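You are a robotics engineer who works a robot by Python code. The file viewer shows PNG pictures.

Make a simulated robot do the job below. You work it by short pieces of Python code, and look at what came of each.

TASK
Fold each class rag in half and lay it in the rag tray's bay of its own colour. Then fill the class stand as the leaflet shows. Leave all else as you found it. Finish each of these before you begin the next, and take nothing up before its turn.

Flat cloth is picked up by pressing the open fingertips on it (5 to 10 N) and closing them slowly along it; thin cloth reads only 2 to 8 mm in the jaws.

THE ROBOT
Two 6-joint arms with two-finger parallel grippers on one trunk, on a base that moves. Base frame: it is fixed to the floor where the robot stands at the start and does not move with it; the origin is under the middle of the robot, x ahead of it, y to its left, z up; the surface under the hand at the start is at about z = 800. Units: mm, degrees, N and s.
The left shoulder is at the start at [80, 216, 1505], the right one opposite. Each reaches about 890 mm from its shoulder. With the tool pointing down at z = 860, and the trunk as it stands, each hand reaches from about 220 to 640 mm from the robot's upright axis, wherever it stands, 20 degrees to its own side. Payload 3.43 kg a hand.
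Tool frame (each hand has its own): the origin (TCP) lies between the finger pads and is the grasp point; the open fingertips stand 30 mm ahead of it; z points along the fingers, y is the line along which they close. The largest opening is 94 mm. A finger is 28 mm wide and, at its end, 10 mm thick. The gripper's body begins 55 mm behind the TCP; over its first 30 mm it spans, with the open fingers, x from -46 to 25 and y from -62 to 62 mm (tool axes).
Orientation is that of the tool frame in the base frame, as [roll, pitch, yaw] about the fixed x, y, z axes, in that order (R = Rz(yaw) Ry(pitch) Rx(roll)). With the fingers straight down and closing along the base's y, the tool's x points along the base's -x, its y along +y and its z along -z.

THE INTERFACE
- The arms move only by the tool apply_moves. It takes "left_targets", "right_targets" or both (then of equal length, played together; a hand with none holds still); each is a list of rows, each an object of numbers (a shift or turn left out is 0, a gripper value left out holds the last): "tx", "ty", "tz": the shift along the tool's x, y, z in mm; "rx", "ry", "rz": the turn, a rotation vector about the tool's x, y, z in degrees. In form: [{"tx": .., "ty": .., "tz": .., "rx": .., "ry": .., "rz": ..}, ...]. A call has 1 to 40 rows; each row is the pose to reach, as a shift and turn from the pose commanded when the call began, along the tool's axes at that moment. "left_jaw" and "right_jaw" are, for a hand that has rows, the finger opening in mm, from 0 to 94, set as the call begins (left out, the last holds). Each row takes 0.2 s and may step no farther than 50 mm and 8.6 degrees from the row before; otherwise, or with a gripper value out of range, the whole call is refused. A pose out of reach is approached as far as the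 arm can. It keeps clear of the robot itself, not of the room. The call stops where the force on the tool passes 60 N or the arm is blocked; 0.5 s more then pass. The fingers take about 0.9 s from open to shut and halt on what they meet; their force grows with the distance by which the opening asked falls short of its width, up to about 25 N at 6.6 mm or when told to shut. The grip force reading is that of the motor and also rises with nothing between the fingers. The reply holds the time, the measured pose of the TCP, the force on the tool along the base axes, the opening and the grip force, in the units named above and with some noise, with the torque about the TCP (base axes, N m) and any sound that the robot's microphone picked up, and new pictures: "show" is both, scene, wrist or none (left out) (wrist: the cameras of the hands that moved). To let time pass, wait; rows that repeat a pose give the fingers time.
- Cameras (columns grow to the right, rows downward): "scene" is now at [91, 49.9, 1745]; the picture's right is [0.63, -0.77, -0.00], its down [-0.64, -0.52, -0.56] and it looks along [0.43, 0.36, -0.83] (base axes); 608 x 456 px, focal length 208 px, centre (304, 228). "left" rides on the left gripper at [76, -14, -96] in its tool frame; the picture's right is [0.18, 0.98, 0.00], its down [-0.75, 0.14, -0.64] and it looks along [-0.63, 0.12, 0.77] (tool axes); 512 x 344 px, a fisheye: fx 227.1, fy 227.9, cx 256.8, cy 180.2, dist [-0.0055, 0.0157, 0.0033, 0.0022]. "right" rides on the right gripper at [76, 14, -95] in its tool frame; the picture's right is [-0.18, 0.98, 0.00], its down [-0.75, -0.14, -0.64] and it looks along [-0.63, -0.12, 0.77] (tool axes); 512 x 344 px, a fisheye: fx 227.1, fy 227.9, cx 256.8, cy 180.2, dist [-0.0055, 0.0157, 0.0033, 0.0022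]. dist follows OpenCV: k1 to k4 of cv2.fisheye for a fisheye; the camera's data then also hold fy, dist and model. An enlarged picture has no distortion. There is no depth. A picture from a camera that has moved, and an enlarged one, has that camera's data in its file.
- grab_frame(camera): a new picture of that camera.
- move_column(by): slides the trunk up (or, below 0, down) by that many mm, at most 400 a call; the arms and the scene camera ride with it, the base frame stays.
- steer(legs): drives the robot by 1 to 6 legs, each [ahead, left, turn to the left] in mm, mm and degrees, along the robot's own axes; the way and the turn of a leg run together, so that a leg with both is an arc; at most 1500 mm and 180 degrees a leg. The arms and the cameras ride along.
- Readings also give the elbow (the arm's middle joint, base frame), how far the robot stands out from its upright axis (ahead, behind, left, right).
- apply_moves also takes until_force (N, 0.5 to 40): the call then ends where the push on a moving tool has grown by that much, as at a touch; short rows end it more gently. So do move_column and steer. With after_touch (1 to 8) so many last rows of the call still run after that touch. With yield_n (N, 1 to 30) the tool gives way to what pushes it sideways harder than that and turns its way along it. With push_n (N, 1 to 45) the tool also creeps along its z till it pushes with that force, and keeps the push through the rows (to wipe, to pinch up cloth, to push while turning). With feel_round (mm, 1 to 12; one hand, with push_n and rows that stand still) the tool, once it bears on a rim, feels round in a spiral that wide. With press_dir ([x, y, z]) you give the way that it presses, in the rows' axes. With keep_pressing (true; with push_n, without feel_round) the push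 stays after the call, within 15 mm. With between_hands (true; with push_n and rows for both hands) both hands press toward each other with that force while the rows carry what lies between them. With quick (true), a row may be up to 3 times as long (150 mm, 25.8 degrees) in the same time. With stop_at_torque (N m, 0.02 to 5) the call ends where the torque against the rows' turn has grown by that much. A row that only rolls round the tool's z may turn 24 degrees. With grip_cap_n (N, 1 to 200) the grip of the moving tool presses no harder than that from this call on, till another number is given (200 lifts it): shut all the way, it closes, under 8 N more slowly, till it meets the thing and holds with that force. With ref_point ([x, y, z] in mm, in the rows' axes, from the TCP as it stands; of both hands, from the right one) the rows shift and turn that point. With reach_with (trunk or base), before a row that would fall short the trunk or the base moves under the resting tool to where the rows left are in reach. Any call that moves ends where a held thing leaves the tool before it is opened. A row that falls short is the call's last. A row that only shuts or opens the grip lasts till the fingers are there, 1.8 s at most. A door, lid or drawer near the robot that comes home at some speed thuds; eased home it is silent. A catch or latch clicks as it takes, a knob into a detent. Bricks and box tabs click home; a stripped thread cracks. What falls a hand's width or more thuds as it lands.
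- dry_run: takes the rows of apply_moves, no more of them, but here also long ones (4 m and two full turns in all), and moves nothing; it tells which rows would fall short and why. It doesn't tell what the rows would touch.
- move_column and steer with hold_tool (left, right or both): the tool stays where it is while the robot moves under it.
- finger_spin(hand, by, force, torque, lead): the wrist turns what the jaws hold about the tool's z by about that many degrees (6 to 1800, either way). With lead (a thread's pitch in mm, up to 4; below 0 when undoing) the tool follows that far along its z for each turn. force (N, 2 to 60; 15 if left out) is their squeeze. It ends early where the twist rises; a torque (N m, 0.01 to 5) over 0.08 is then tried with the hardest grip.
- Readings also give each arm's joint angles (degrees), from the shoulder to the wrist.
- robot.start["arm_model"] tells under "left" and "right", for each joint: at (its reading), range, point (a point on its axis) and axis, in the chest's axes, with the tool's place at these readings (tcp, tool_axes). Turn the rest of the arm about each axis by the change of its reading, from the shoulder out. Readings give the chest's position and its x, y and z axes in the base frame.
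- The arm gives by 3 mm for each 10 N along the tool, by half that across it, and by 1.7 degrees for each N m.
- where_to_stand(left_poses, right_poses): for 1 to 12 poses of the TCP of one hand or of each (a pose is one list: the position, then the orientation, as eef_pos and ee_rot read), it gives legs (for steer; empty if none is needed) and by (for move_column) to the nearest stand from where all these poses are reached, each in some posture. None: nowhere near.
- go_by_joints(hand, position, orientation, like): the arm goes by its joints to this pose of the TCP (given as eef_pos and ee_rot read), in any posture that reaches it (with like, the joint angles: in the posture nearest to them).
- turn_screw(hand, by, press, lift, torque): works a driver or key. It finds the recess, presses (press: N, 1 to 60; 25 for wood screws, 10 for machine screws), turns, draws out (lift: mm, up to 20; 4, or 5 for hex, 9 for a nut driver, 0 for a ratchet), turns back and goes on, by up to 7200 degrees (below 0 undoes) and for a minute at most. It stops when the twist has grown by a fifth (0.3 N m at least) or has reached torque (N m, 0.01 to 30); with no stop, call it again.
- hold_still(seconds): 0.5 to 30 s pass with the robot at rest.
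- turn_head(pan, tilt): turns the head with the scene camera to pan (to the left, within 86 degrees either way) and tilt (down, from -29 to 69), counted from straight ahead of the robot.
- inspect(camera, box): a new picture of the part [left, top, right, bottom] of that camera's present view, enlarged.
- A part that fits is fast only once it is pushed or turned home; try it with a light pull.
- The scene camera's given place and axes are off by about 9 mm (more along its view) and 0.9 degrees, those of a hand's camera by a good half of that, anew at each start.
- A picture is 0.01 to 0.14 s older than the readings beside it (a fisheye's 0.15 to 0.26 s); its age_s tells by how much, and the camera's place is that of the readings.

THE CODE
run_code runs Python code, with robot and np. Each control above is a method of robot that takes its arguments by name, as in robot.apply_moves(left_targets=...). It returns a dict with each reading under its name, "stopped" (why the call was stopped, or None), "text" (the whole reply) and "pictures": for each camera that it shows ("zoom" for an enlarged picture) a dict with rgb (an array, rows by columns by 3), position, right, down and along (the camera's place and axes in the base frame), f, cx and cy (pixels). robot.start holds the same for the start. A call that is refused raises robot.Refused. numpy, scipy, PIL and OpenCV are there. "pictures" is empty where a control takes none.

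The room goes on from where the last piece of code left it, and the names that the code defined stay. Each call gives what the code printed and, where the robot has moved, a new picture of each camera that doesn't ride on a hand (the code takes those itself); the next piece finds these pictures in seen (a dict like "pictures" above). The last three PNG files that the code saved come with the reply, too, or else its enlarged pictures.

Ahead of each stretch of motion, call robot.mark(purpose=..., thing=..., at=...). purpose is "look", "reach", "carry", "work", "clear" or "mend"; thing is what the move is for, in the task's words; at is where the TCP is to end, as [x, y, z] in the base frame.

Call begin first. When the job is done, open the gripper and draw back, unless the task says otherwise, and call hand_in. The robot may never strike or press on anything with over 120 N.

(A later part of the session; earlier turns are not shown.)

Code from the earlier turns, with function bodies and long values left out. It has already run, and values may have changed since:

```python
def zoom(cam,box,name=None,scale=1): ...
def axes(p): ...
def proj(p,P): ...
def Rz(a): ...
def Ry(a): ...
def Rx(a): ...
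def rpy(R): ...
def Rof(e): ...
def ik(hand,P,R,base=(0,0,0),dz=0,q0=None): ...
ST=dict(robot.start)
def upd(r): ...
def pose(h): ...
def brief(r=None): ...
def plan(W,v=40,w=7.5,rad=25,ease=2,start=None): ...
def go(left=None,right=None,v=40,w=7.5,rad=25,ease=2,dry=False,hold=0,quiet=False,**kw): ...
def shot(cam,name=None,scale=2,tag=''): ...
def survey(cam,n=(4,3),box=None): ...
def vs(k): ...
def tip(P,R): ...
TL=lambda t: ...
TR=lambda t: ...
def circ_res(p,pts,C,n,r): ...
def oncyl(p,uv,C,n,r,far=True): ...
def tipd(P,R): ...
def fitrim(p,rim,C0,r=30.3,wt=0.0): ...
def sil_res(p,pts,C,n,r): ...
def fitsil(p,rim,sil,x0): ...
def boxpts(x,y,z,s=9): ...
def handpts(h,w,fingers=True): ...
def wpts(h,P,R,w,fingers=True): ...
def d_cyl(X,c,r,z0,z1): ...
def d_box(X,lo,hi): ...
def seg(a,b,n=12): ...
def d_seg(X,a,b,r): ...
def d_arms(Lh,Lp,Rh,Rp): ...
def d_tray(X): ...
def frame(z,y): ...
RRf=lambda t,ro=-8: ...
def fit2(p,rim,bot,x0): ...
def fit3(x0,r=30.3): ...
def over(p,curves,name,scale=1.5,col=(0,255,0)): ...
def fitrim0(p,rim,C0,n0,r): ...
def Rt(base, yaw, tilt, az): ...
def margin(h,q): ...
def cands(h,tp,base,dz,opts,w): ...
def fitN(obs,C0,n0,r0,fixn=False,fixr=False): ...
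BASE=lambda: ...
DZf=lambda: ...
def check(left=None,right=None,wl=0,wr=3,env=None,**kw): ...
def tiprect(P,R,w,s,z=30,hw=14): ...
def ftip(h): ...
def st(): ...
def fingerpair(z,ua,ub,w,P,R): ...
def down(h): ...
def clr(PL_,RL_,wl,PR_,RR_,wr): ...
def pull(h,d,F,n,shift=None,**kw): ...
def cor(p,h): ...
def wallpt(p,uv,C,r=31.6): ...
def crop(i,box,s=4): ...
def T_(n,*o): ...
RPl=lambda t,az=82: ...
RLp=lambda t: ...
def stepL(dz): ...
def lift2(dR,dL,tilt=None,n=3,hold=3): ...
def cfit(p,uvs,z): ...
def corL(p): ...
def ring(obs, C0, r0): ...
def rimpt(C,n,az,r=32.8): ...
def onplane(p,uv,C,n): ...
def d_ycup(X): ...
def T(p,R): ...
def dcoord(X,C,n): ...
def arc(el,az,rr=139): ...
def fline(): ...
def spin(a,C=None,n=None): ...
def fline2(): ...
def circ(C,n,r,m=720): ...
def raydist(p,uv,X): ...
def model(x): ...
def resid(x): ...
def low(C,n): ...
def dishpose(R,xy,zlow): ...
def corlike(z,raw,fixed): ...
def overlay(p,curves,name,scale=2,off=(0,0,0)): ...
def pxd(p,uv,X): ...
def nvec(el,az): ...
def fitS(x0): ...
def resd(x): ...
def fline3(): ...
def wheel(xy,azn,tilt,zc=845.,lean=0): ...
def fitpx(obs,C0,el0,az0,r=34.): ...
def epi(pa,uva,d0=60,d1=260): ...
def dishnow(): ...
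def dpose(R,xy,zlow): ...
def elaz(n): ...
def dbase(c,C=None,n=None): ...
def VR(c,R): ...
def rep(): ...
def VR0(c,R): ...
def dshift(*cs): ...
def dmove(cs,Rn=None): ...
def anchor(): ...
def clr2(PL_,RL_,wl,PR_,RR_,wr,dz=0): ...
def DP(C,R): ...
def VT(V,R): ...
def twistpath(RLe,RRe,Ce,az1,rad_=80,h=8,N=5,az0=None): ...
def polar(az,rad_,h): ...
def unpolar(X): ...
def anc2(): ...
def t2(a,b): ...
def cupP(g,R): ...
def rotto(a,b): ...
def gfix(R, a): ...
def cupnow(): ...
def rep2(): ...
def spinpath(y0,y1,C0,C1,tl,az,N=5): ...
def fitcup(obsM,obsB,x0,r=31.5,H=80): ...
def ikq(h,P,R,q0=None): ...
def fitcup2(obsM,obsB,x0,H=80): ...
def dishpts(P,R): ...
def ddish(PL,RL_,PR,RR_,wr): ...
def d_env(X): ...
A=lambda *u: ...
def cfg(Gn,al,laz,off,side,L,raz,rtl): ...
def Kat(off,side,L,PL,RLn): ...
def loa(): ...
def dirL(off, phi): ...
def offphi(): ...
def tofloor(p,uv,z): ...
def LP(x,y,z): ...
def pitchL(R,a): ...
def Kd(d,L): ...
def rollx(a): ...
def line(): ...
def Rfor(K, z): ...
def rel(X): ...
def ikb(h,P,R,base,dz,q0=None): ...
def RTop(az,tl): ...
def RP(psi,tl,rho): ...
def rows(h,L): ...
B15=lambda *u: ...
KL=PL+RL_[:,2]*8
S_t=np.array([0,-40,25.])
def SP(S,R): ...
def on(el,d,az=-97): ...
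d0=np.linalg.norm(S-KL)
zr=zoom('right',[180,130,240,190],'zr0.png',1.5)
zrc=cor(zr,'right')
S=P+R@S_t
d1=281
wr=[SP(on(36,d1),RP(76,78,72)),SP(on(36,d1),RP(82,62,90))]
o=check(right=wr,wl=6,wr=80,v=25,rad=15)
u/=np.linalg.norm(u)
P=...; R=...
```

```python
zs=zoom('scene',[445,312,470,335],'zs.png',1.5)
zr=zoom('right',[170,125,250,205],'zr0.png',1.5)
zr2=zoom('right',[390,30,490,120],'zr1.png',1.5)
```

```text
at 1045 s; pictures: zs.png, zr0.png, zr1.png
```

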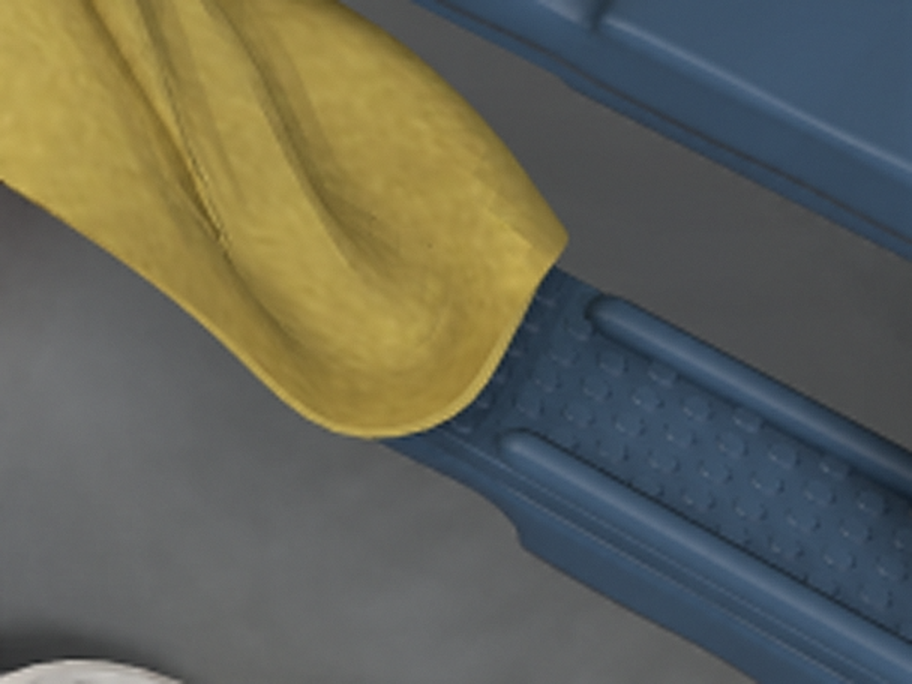

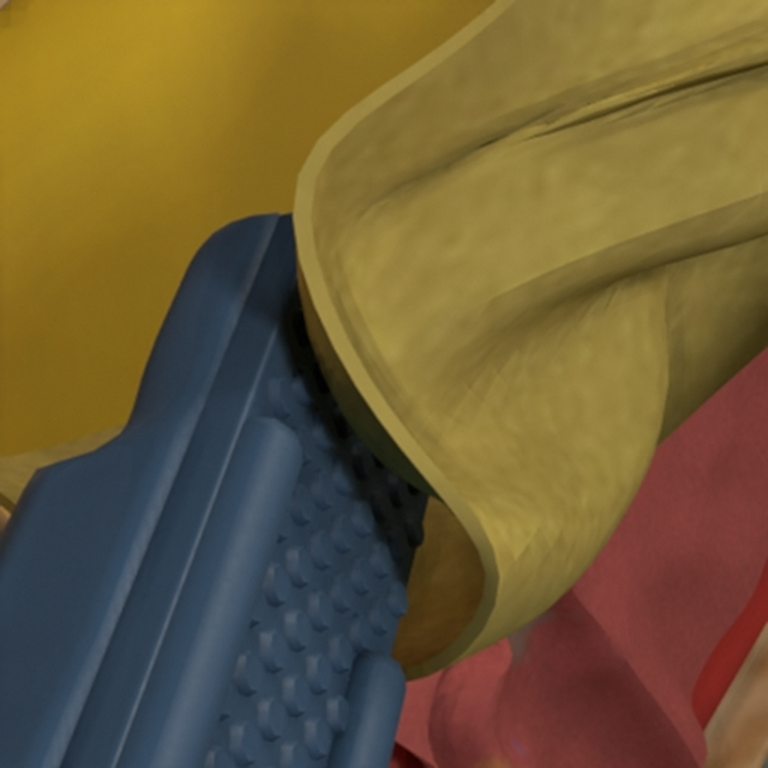

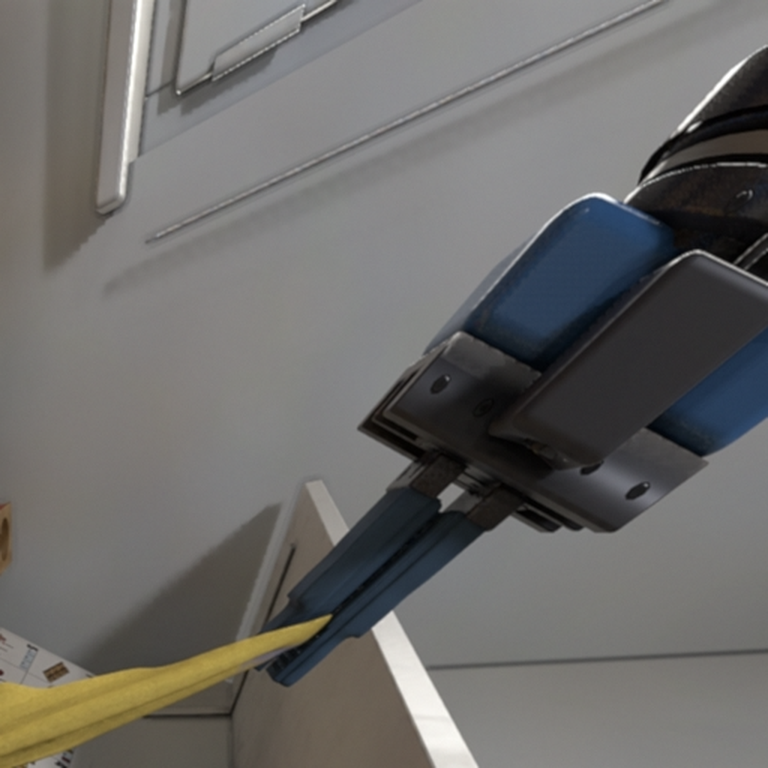

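```python
P,R=pose('right')
robot.mark(purpose='mend',thing='yellow rag',at=[float(x) for x in P-u*30])
go(right=[(P-u*30,R)],v=5,until_force=12,quiet=True); st()
pr=shot('right','r.png',1.8)
zs=zoom('scene',[370,230,480,350],'zs.png',1.5)
```

```text
t 1047.2 stopped in row 6 (right hand): the force on the tool changed by as much as was asked; the commanded pose now lies on the row's line, as far along as the tool got | L tip [ 518.7  134.3 1167.2] F [-2.5, -10.9, -9.2] w 6.3 | R tip [ 475.1  -86.7 1032.2] F [1.3, 11.2, 8.4] w 76.6
at 1048 s; pictures: scene, r.png, zs.png
```

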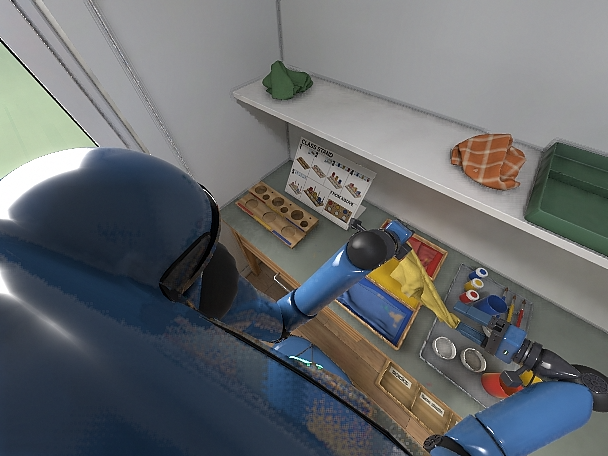

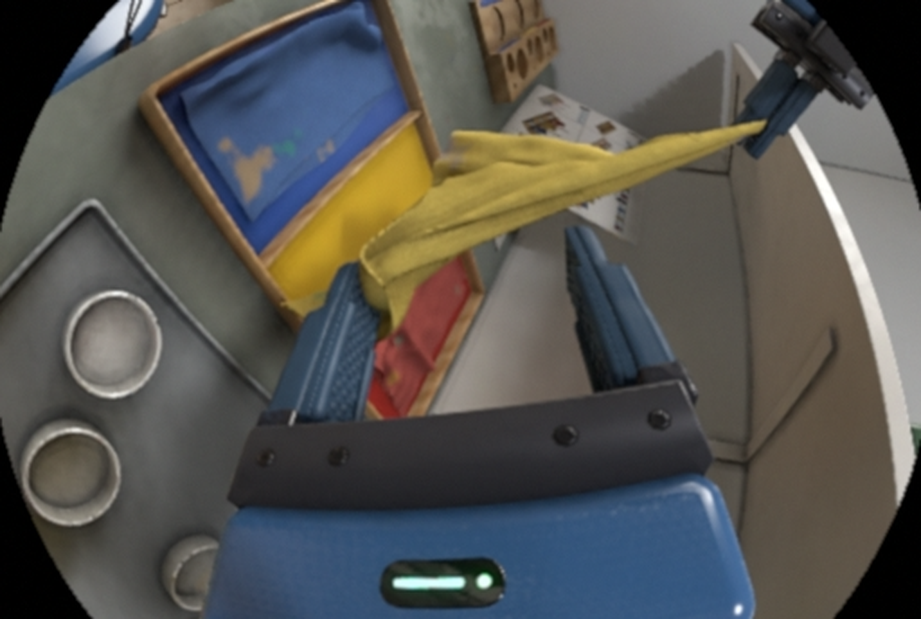

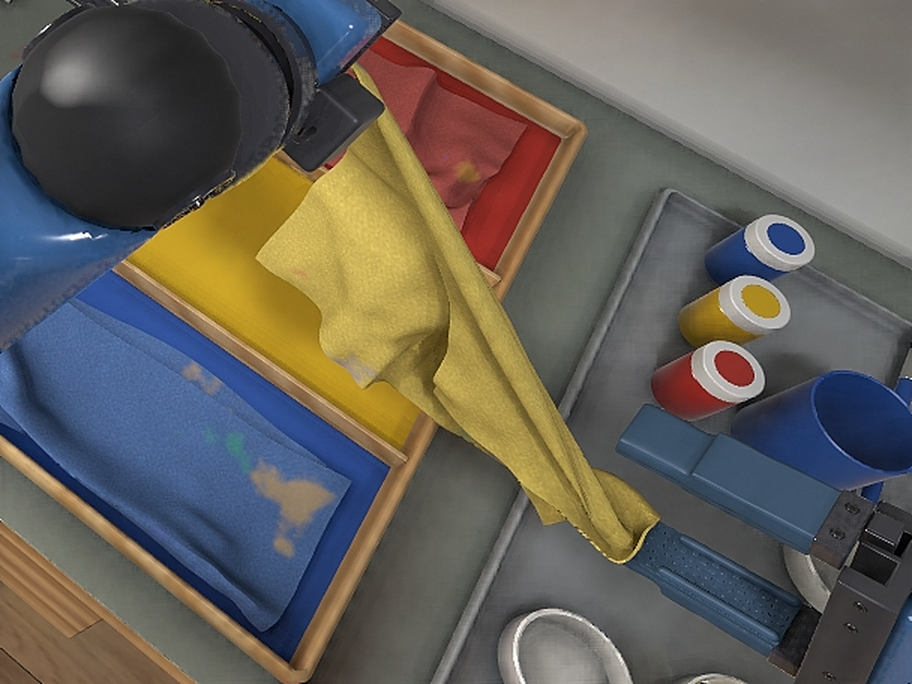

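```python
PL,RL_=pose('left'); KL=PL+RL_[:,2]*8+np.array([0,2,2.]); P,R=pose('right'); S=P+R@S_t; print(KL,S,np.linalg.norm(S-KL))
d1=285
wr=[SP(on(30,d1,-100),RP(80,78,40)),SP(on(20,d1,-110),RP(80,95,-45))]
o=check(right=wr,wl=6,wr=80,v=25,rad=15)
print(ikq('right',*wr[-1]))
assert o[:,3:].min()>-1 and o[:,2].min()>15 and o[:,:2].min()>15
u=KL-on(20,d1,-110); u/=np.linalg.norm(u); print(wr[-1][1].T@u)
robot.mark(purpose='mend',thing='yellow rag',at=[float(x) for x in wr[-1][0]])
go(right=wr,v=25,rad=15)
pr=shot('right','r.png',1.8)
zs=zoom('scene',[370,230,480,370],'zs.png',1.5)
```

```text
[ 500.8  140.5 1181.4] [ 471.6 -108.2  998.3] 310.14849281295403
rows 21 min envL,envR,arms,-ikL,-ikR [110. 112. 203.  -0.  -9.] at [ 0 20  6  0 20]
(array([  37.,   -5.,    0.,   97.,   97., -115., -129.]), 9.5)
Traceback (most recent call last):
  File "code570", line 6, in <module>
    assert o[:,3:].min()>-1 and o[:,2].min()>15 and o[:,:2].min()>15
           ^^^^^^^^^^^^^^^^^^^^^^^^^^^^^^^^^^^^^^^^^^^^^^^^^^^^^^^^^
AssertionError
at 1048 s; pictures: none, as the robot has not moved
```

```python
for uaz in (-100,-110,-120):
  for el in (20,12):
    for daz,tl,rho in ((0,92,-60),(5,95,-45),(10,100,-20)):
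        S_=on(el,d1,uaz); R=RP(uaz+180+daz,tl+(20-el)*-1,rho); P_,_=SP(S_,R)
        u=KL-S_; u/=np.linalg.norm(u)
        print(uaz,el,daz,tl,rho,ikq('right',P_,R,q0=np.array([37,-5,0,97,97,-105,-120.])),(R.T@u*100).round())
```

```text
-100 20 0 92 -60 (array([  35.,    4.,    0.,   89.,   93., -114., -146.]), 0.0) [-15. -27.  95.]
-100 20 5 95 -45 (array([  33.,    5.,    0.,   87.,   97., -115., -130.]), 16.8) [-13. -24.  96.]
-100 20 10 100 -20 (array([  31.,    5.,    0.,   87.,  102., -115., -102.]), 35.9) [-11. -21.  97.]
-100 12 0 92 -60 (array([  36.,    5.,    0.,  100.,   91., -115., -136.]), 10.2) [-15. -27.  95.]
-100 12 5 95 -45 (array([  34.,    5.,    0.,   99.,   94., -115., -121.]), 27.5) [-12. -24.  96.]
-100 12 10 100 -20 (array([  33.,    6.,    0.,   98.,  100., -115.,  -93.]), 42.8) [-11. -22.  97.]
-110 20 0 92 -60 (array([  40.,   -9.,    0.,  102.,   93., -109., -145.]), 0.0) [-15. -27.  95.]
-110 20 5 95 -45 (array([  39.,   -7.,    0.,  100.,   97., -113., -130.]), 0.0) [-13. -24.  96.]
-110 20 10 100 -20 (array([  37.,   -6.,    0.,   98.,  102., -115., -103.]), 9.1) [-11. -21.  97.]
-110 12 0 92 -60 (array([  42.,   -7.,    0.,  114.,   90., -113., -135.]), 0.0) [-15. -27.  95.]
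-110 12 5 95 -45 (array([  41.,   -6.,    0.,  111.,   94., -115., -119.]), 5.0) [-12. -24.  96.]
-110 12 10 100 -20 (array([  39.,   -5.,    0.,  110.,  100., -115.,  -93.]), 17.9) [-11. -22.  97.]
-120 20 0 92 -60 (array([  45.,  -22.,    0.,  113.,   92., -104., -148.]), 0.0) [-15. -27.  95.]
-120 20 5 95 -45 (array([  44.,  -20.,    0.,  111.,   95., -108., -133.]), 0.0) [-13. -24.  96.]
-120 20 10 100 -20 (array([  43.,  -19.,    0.,  109.,  101., -112., -106.]), 0.0) [-11. -21.  97.]
-120 12 0 92 -60 (array([  48.,  -21.,    0.,  125.,   88., -109., -137.]), 0.0) [-15. -27.  95.]
-120 12 5 95 -45 (array([  47.,  -19.,    0.,  123.,   92., -112., -122.]), 0.0) [-12. -24.  96.]
-120 12 10 100 -20 (array([  47.,  -18.,    0.,  121.,   98., -115.,  -95.]), 0.2) [-11. -22.  97.]
at 1048 s; pictures: none, as the robot has not moved
```

```python
wr=[SP(on(30,d1,-102),RP(76,76,30)),SP(on(20,d1,-114),RP(68,93,-55))]
o=check(right=wr,wl=6,wr=80,v=25,rad=15)
assert o[:,3:].min()>-1 and o[:,2].min()>15 and o[:,:2].min()>15
u=KL-on(20,d1,-114); u/=np.linalg.norm(u); print(wr[-1][1].T@u)
robot.mark(purpose='mend',thing='yellow rag',at=[float(x) for x in wr[-1][0]])
go(right=wr,v=25,rad=15)
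if np.linalg.norm(ST['right_wrist_force'])>1.5:
    P,R=pose('right')
    go(right=[(P-u*25,R)],v=6,until_force=12,quiet=True); st()
pr=shot('right','r.png',1.8)
zs=zoom('scene',[370,230,480,370],'zs.png',1.5)
```

```text
rows 22 min envL,envR,arms,-ikL,-ikR [110. 131. 202.  -0.  -0.] at [ 0 21  6  0 16]
[-0.1 -0.3  1. ]
t 1052.3 stopped: None chest [  -0.9   87.  1421.6]
  left [ 494.9  144.3 1185.9] [123.2  -0.3  76.8] F [-1.7 -2.9 -1.8] w 6.3 g 22.5 q [-26.   4. 140. -11. -88. -83.]
  right [ 361.7 -119.1 1048.3] [-88.2  34.5 -20.3] F [1.4 3.2 1.6] w 79.9 g 0.7 q [  42.  -13.  106.   93. -110. -141.]
  > right joints allow a turn about the tool's z of: [310.0, -30.0]
t 1054.2 None | L tip [ 517.6  134.  1168.4] F [-6.0, -13.0, -5.2] w 6.4 | R tip [ 363.9 -109.7 1042.1] F [4.5, 12.7, 5.2] w 80.4
at 1055 s; pictures: scene, r.png, zs.png
```

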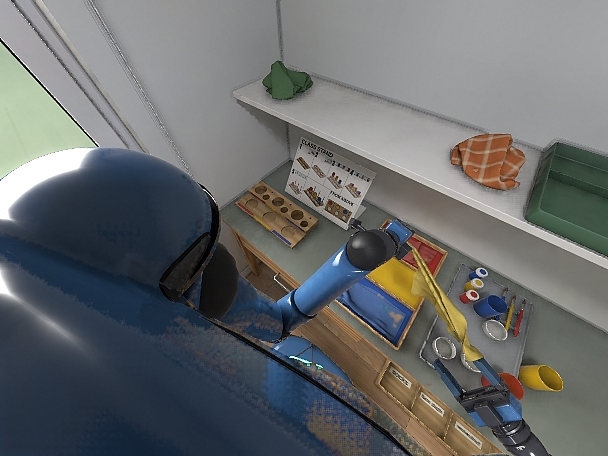

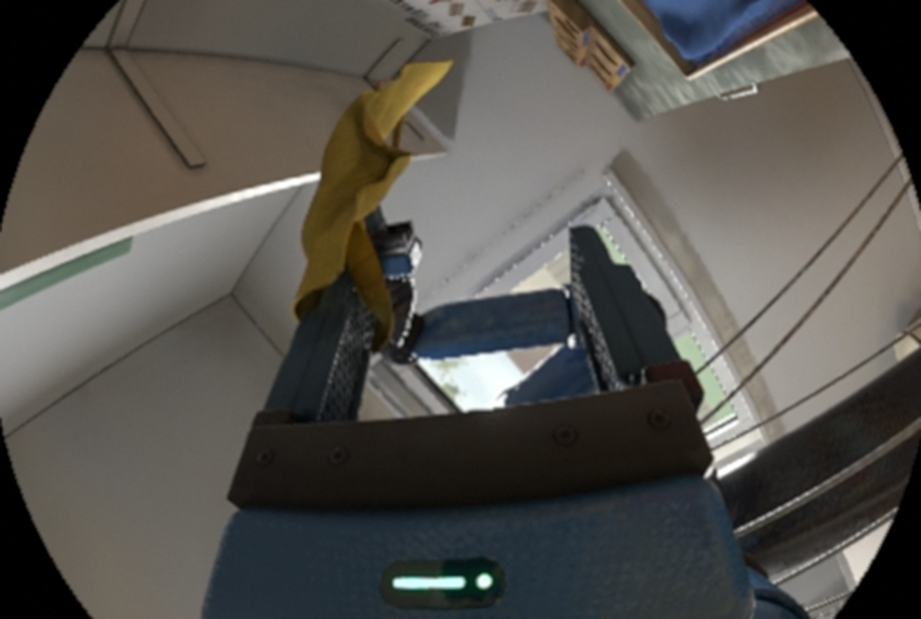

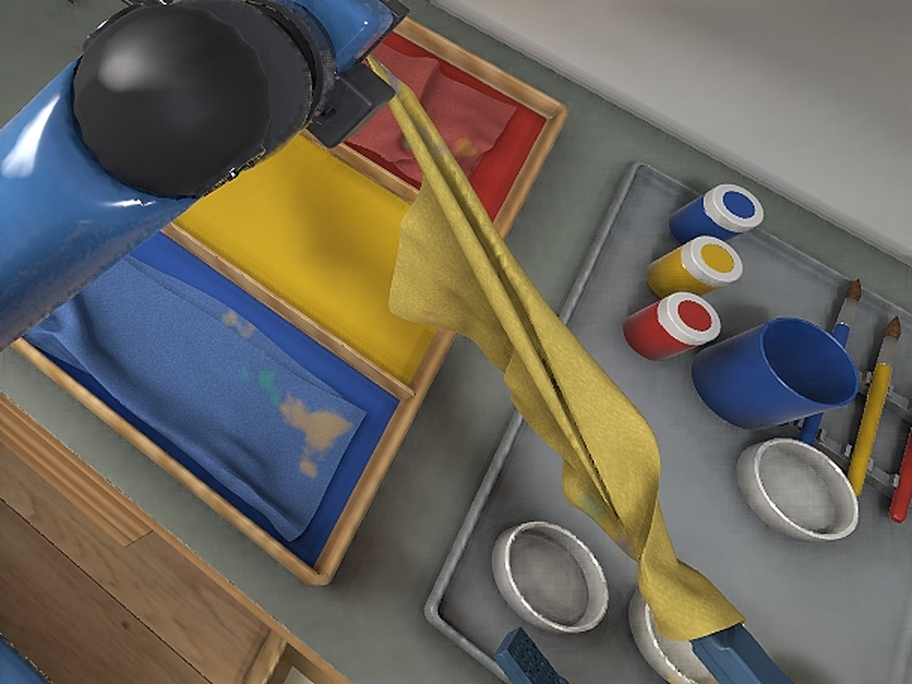

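```python
zs=zoom('scene',[458,335,495,375],'zs.png',1.5)
zr=zoom('right',[150,120,240,210],'zr0.png',1.5)
```

```text
at 1055 s; pictures: zs.png, zr0.png
```

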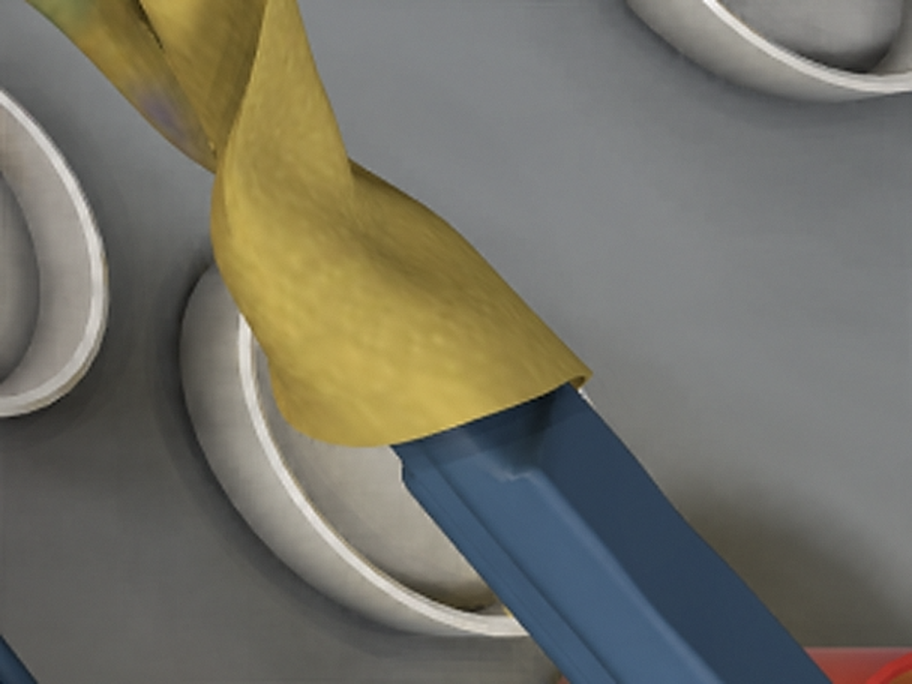

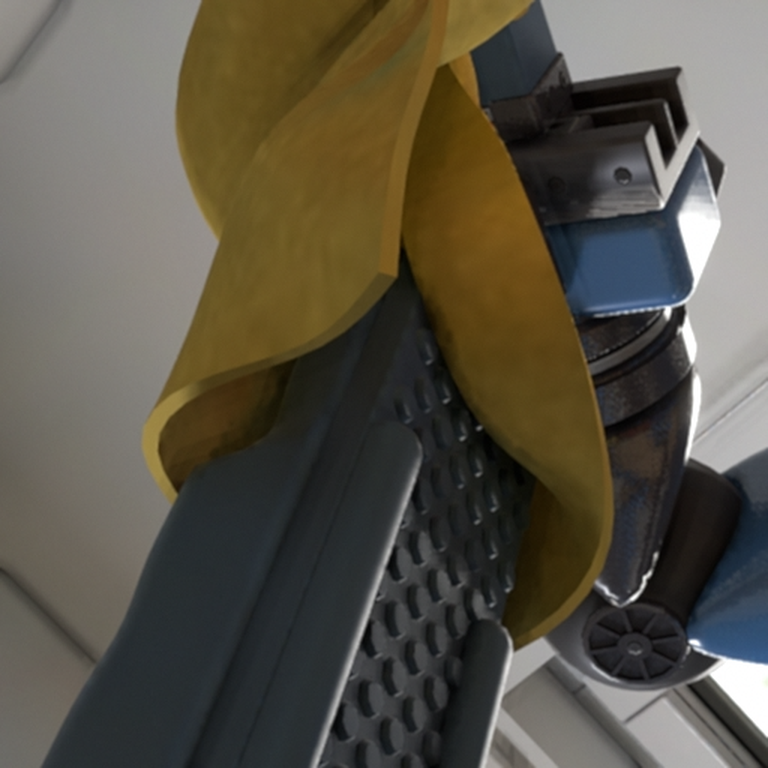

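```python
PL,RL_=pose('left'); KL=PL+RL_[:,2]*8+np.array([1,2,2.]); P,R=pose('right'); S=P+R@S_t; print(KL,S,np.linalg.norm(S-KL))
d1=284
wr=[SP(on(21,d1,-110),RP(55,92,10)),SP(on(22,d1,-102),RP(32,90,95))]
o=check(right=wr,wl=6,wr=80,v=25,rad=15)
print(ikq('right',*wr[-1],q0=np.array([20,-20,0,110,90,-70,0.])))
assert o[:,3:].min()>-1 and o[:,2].min()>15 and o[:,:2].min()>15
u=KL-on(22,d1,-102); u/=np.linalg.norm(u); print(wr[-1][1].T@u)
robot.mark(purpose='mend',thing='yellow rag',at=[float(x) for x in wr[-1][0]])
go(right=wr,v=25,rad=15)
if np.linalg.norm(ST['right_wrist_force'])>1.5:
    P,R=pose('right')
    go(right=[(P-u*42,R)],v=6,quiet=True); st()
pr=shot('right','r.png',1.8)
zs=zoom('scene',[370,230,480,370],'zs.png',1.5)
```

```text
[ 500.7  140.3 1182.5] [ 383.  -123.1 1075. ] 307.82601723807556
rows 23 min envL,envR,arms,-ikL,-ikR [110. 122. 193.  -0.  -0.] at [ 0  0 15  0 19]
(array([ 34., -23.,   0., 128.,  84., -66.,  20.]), 0.0)
[0.7 0.3 0.6]
t 1056.2 stopped: None chest [  -0.9   86.9 1421.6]
  left [ 492.2  141.5 1185. ] [123.2  -0.4  76.5] F [ -3.6 -10.4  -5.2] w 6.4 g 22.8 q [-27.   4. 140. -11. -88. -83.]
  right [ 355.7 -131.4 1049.5] [-84.8  49.2 -20. ] F [4.  9.9 5.1] w 80.2 g 0.9 q [  46.  -14.  106.   95. -111. -127.]
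  > right hand out of reach, approached as far as the arm can: row 4 (row 4: the arm would meet the robot's body; short by 5.0 mm and 6.0 degrees)
  > right joints allow a turn about the tool's z of: [290.0, -40.0]
t 1057.7 None | L tip [ 515.9  130.4 1165.6] F [-9.2, -25.5, -11.6] w 6.4 | R tip [ 362.5 -125.1 1043.9] F [9.4, 25.9, 11.6] w 80.6
at 1058 s; pictures: scene, r.png, zs.png
```

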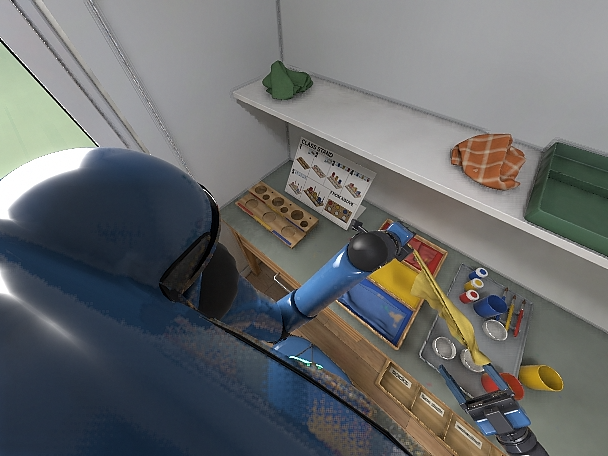

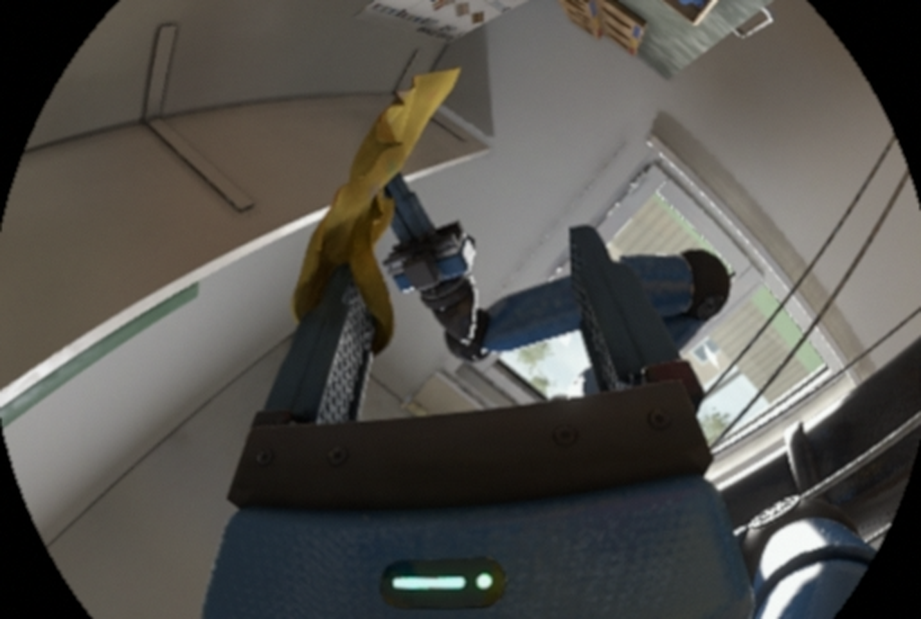

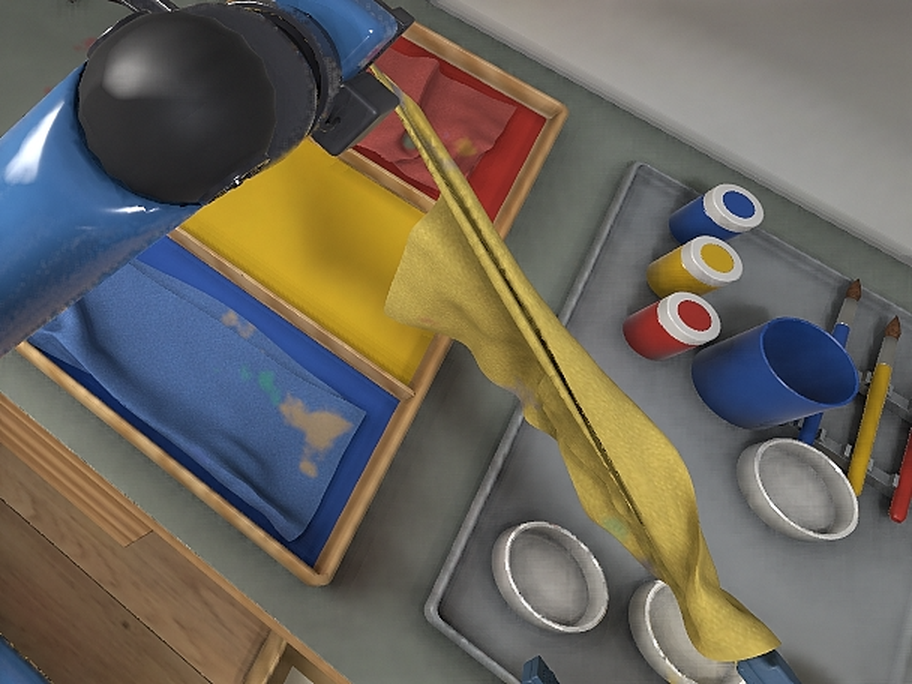

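```python
KL=np.array([500.7,141.5,1183.5]); d1=282
wr=[SP(on(21,d1+4,-106),RP(66,92,-30)),SP(on(24,d1,-95),RP(58,88,25)),SP(on(26,d1,-88),RP(42,86,95))]
o=check(right=wr,wl=6,wr=80,v=25,rad=15)
u=KL-on(26,d1,-88); u/=np.linalg.norm(u); print(wr[-1][1].T@u)
r=go(right=wr+[(wr[-1][0]-u*45,wr[-1][1])],v=25,rad=15,dry=True)
```

```text
rows 21 min envL,envR,arms,-ikL,-ikR [113. 120. 191.  -0.  -0.] at [ 0  0 10  0 18]
[0.7 0.4 0.5]
dry 23 rows: every row is in reach
at 1058 s; pictures: scene
```

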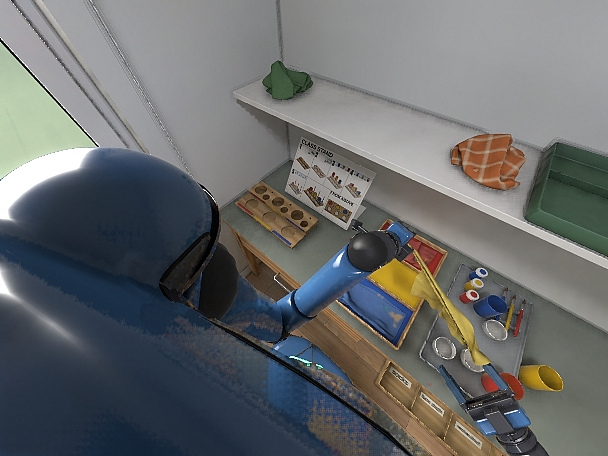

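```python
d1=274
wr=[SP(on(21,d1+4,-106),RP(66,92,-30)),SP(on(24,d1,-95),RP(58,88,25)),SP(on(26,d1,-88),RP(42,86,95))]
robot.mark(purpose='mend',thing='yellow rag',at=[float(x) for x in wr[-1][0]])
go(right=wr,v=25,rad=15)
pr=shot('right','r.png',1.8)
zr=zoom('right',[160,110,250,200],'zr0.png',1.5)
zs=zoom('scene',[370,230,480,370],'zs.png',1.5)
```

```text
t 1062.3 stopped: None chest [  -0.8   86.9 1421.6]
  left [ 494.8  143.2 1187.2] [123.2  -0.4  76.9] F [ 0.1 -1.6 -0.2] w 6.2 g 22.2 q [-26.   4. 140. -11. -88. -83.]
  right [ 497.7 -136.2 1100. ] [ 94.4  -6.2 129.5] F [-0.3  1.5  0.6] w 79.4 g 0.1 q [ 29.  -9. 116.  79. -71.  26.]
  > right joints allow a turn about the tool's z of: [140.0, -190.0]
at 1063 s; pictures: scene, r.png, zr0.png, zs.png
```

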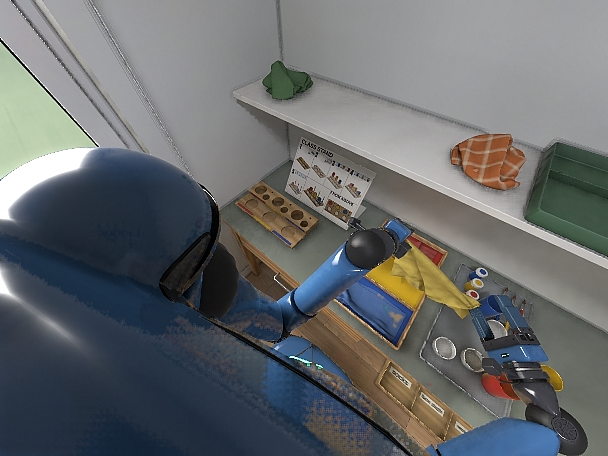

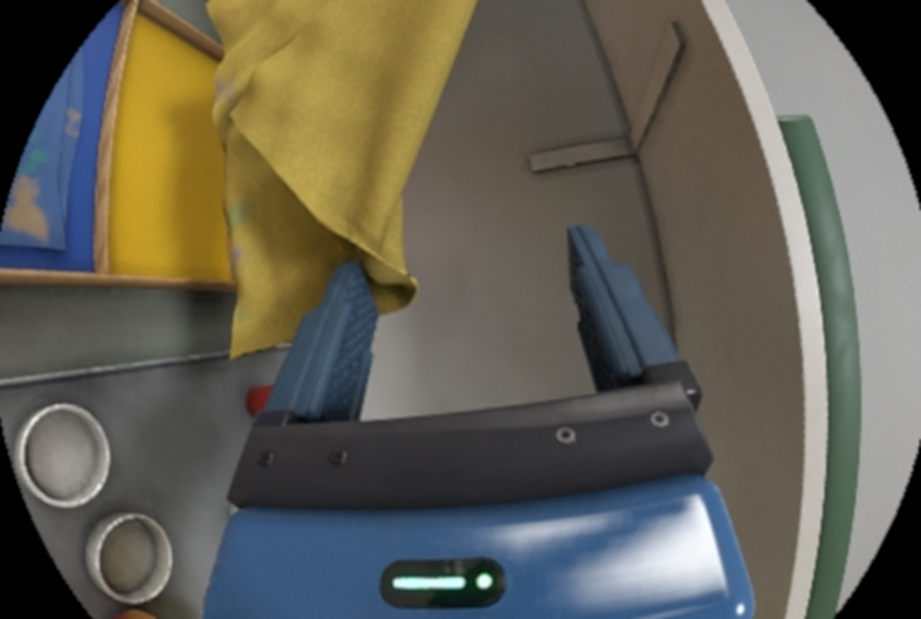

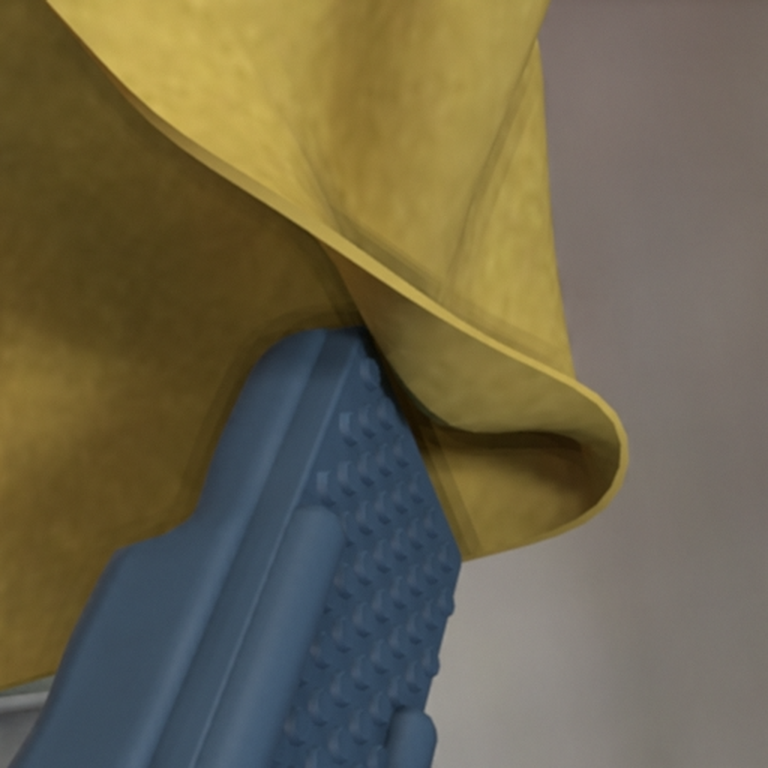

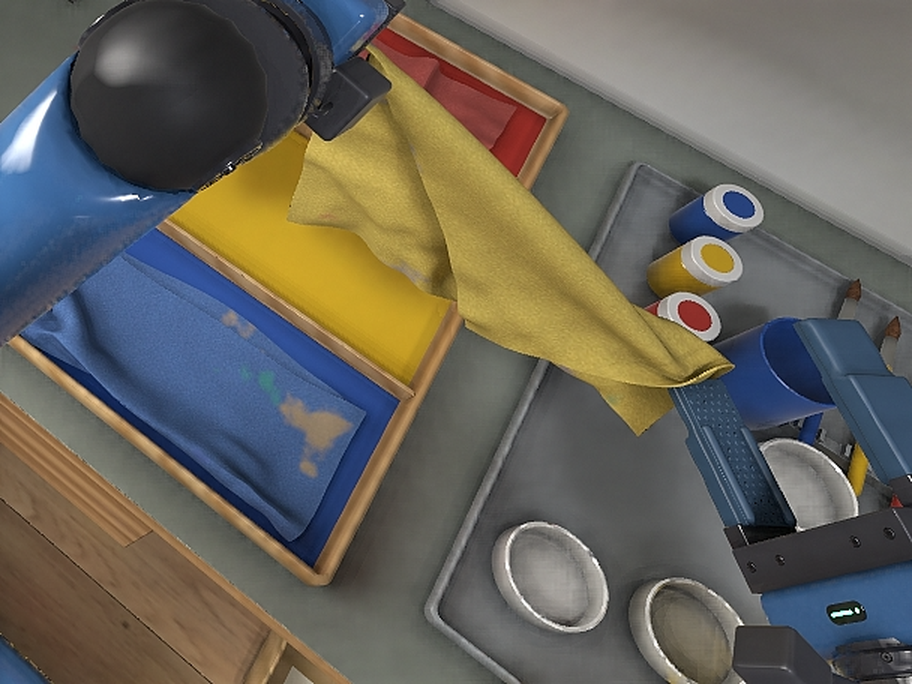

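```python
wr=[SP(on(24,284,-94),RP(60,88,80)),SP(on(22,290,-101),RP(76,90,55)),SP(on(22,318,-101),RP(76,90,50))]
o=check(right=wr,wl=6,wr=80,v=14,rad=10)
assert o[:,3:].min()>-1 and o[:,2].min()>15 and o[:,:2].min()>15
r=go(right=wr,v=14,rad=10,dry=True)
assert 'every row' in r['text']
robot.mark(purpose='mend',thing='yellow rag',at=[float(x) for x in wr[-1][0]])
go(right=wr,v=14,rad=10)
pr=shot('right','r.png',1.8)
zr=zoom('right',[160,110,250,200],'zr0.png',1.5)
zs=zoom('scene',[370,230,480,370],'zs.png',1.5)
```

```text
rows 12 min envL,envR,arms,-ikL,-ikR [108. 139. 213.  -0.  -1.] at [ 0  0  5  0 11]
dry 12 rows: every row is in reach
t 1068.0 stopped: None chest [  -0.8   86.8 1421.6]
  left [ 494.8  141.6 1184.8] [123.5  -0.3  76.4] F [ -2.3 -11.   -5. ] w 6.1 g 22.7 q [-27.   4. 140. -11. -88. -83.]
  right [ 413.5 -162.3 1095.8] [ 88.8  40.5 165.2] F [ 2.2 11.6  5. ] w 78.7 g 0.2 q [  40.    2.  100.   97. -115.  -26.]
  > right joints allow a turn about the tool's z of: [190.0, -140.0]
at 1069 s; pictures: scene, r.png, zr0.png, zs.png
```

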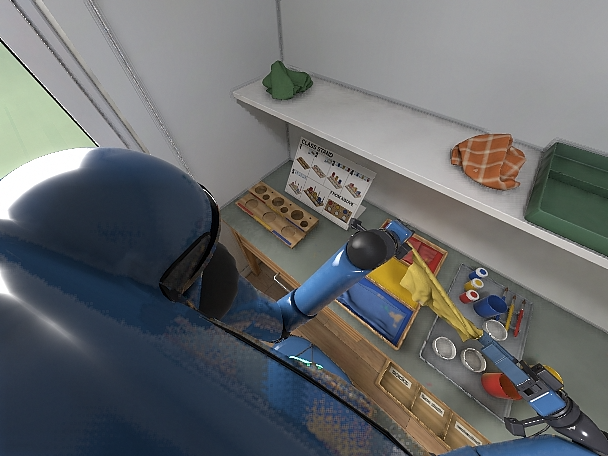

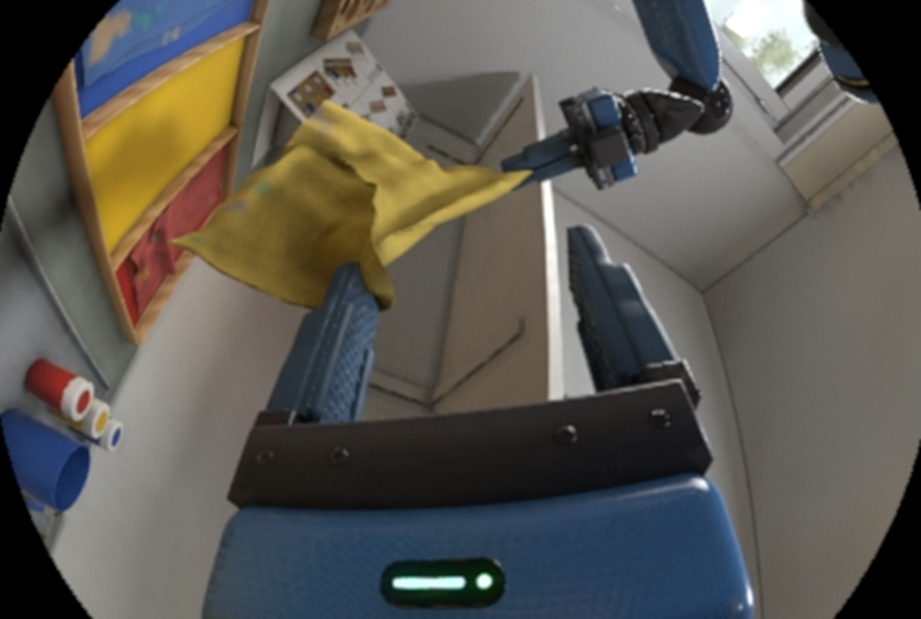

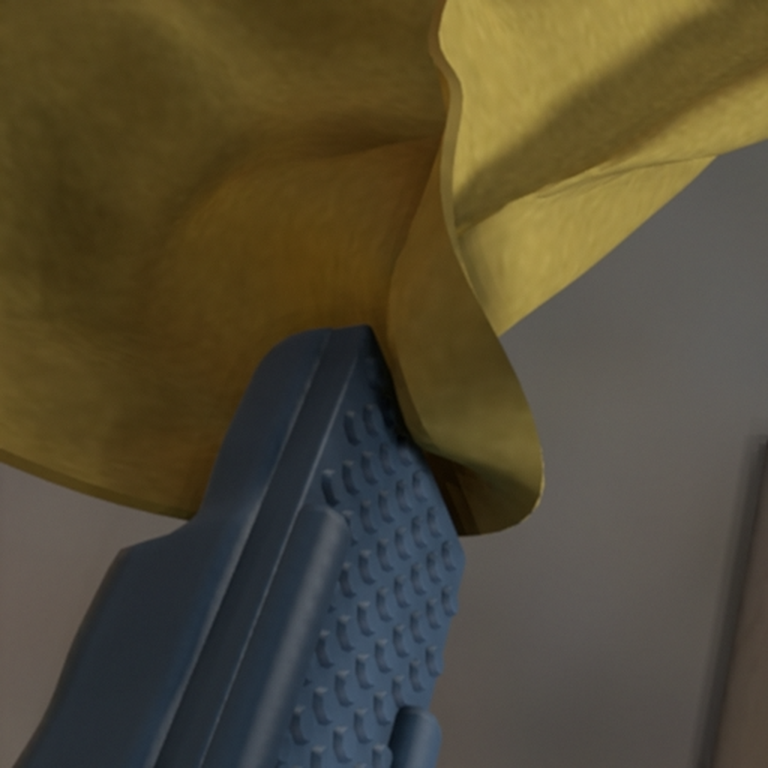

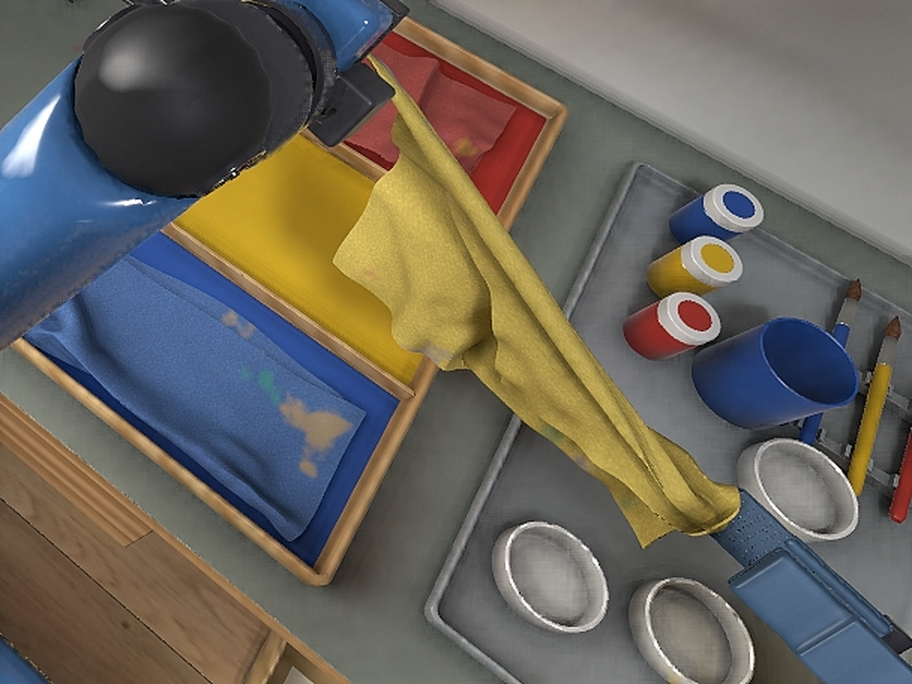

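```python
P,R=pose('left'); u=np.array([0.2,0.93,0.3]); u/=np.linalg.norm(u)
wl=[(P+u*36,R)]
r=go(left=wl,v=7,dry=True); assert 'every row' in r['text']
robot.mark(purpose='mend',thing='yellow rag',at=[float(x) for x in wl[-1][0]])
go(left=wl,v=7,quiet=True); st()
pr=shot('right','r.png',1.8)
zr=zoom('right',[160,110,250,200],'zr0.png',1.5)
zs=zoom('scene',[350,200,490,370],'zs.png',1.5)
```

```text
dry 8 rows: every row is in reach
t 1072.8 stopped in row 8 (left hand): the held thing left the tool; the commanded pose is now the measured one | L tip [ 525.4  171.1 1180.4] F [-0.3, 0.1, 0.3] w 0.0 | R tip [ 419.4 -137.3 1094.4] F [-0.1, 0.0, -1.4] w 79.7
at 1074 s; pictures: scene, r.png, zr0.png, zs.png
```

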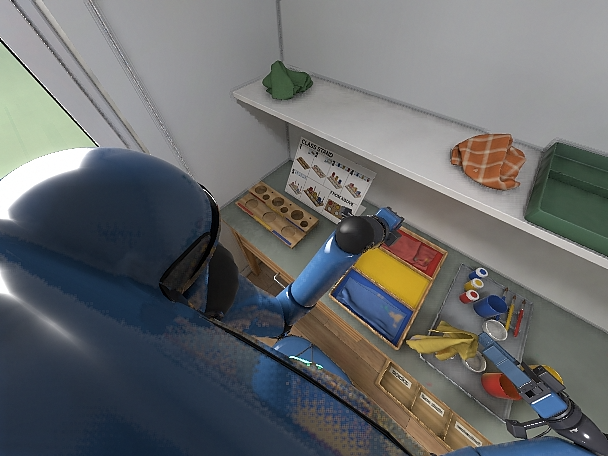

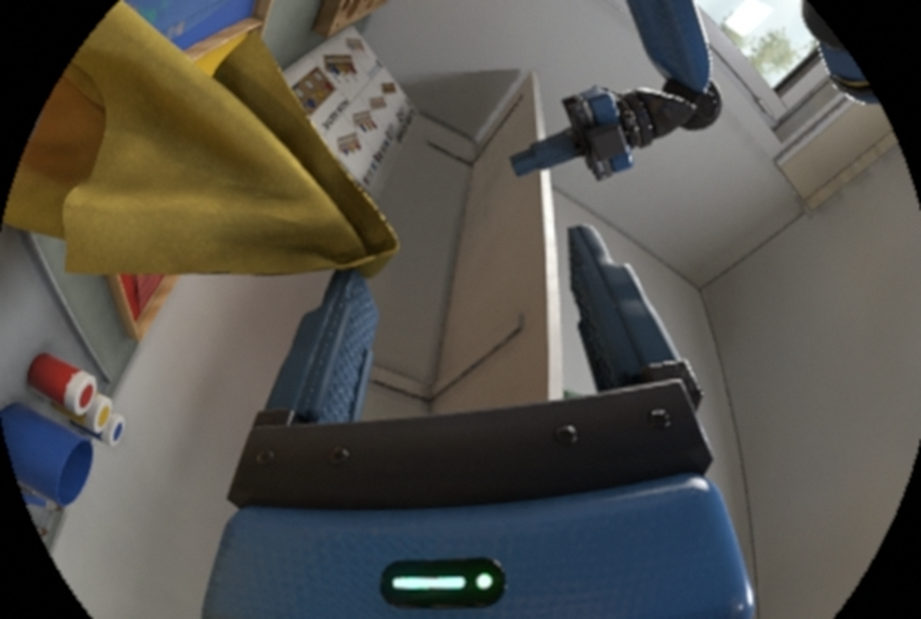

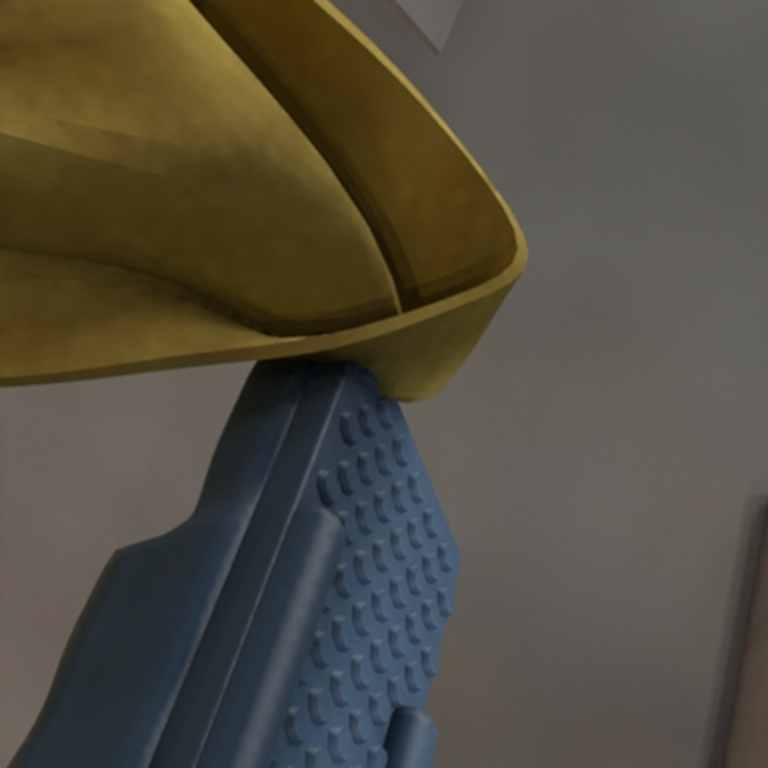

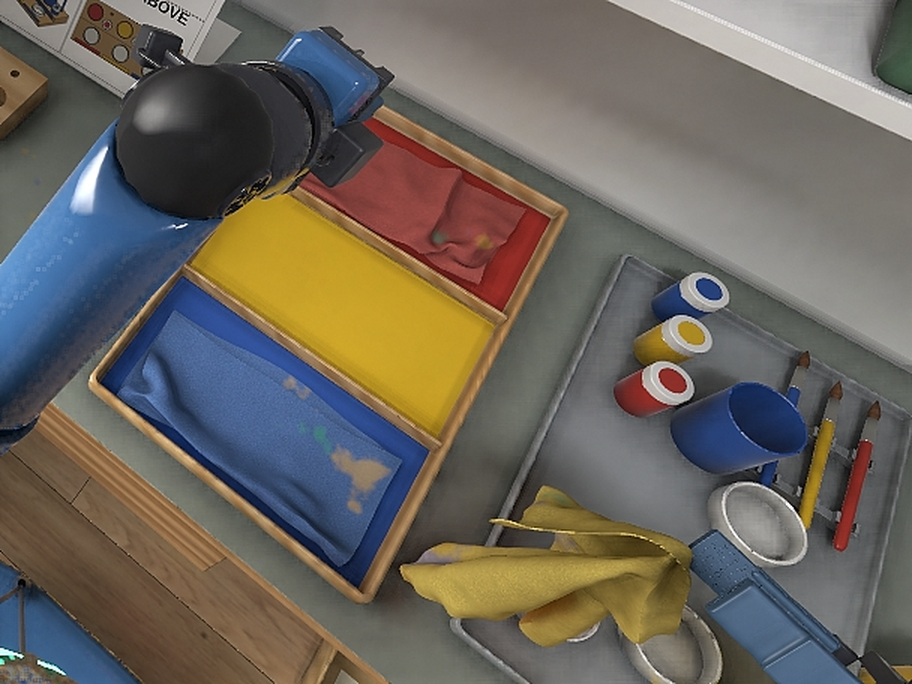

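```python
zs=zoom('scene',[390,310,500,390],'zs.png',1.5)
pl=shot('left','l.png',1.8)
zl=zoom('left',[40,120,200,260],'zl.png',1.5)
```

```text
at 1077 s; pictures: zs.png, l.png, zl.png
```

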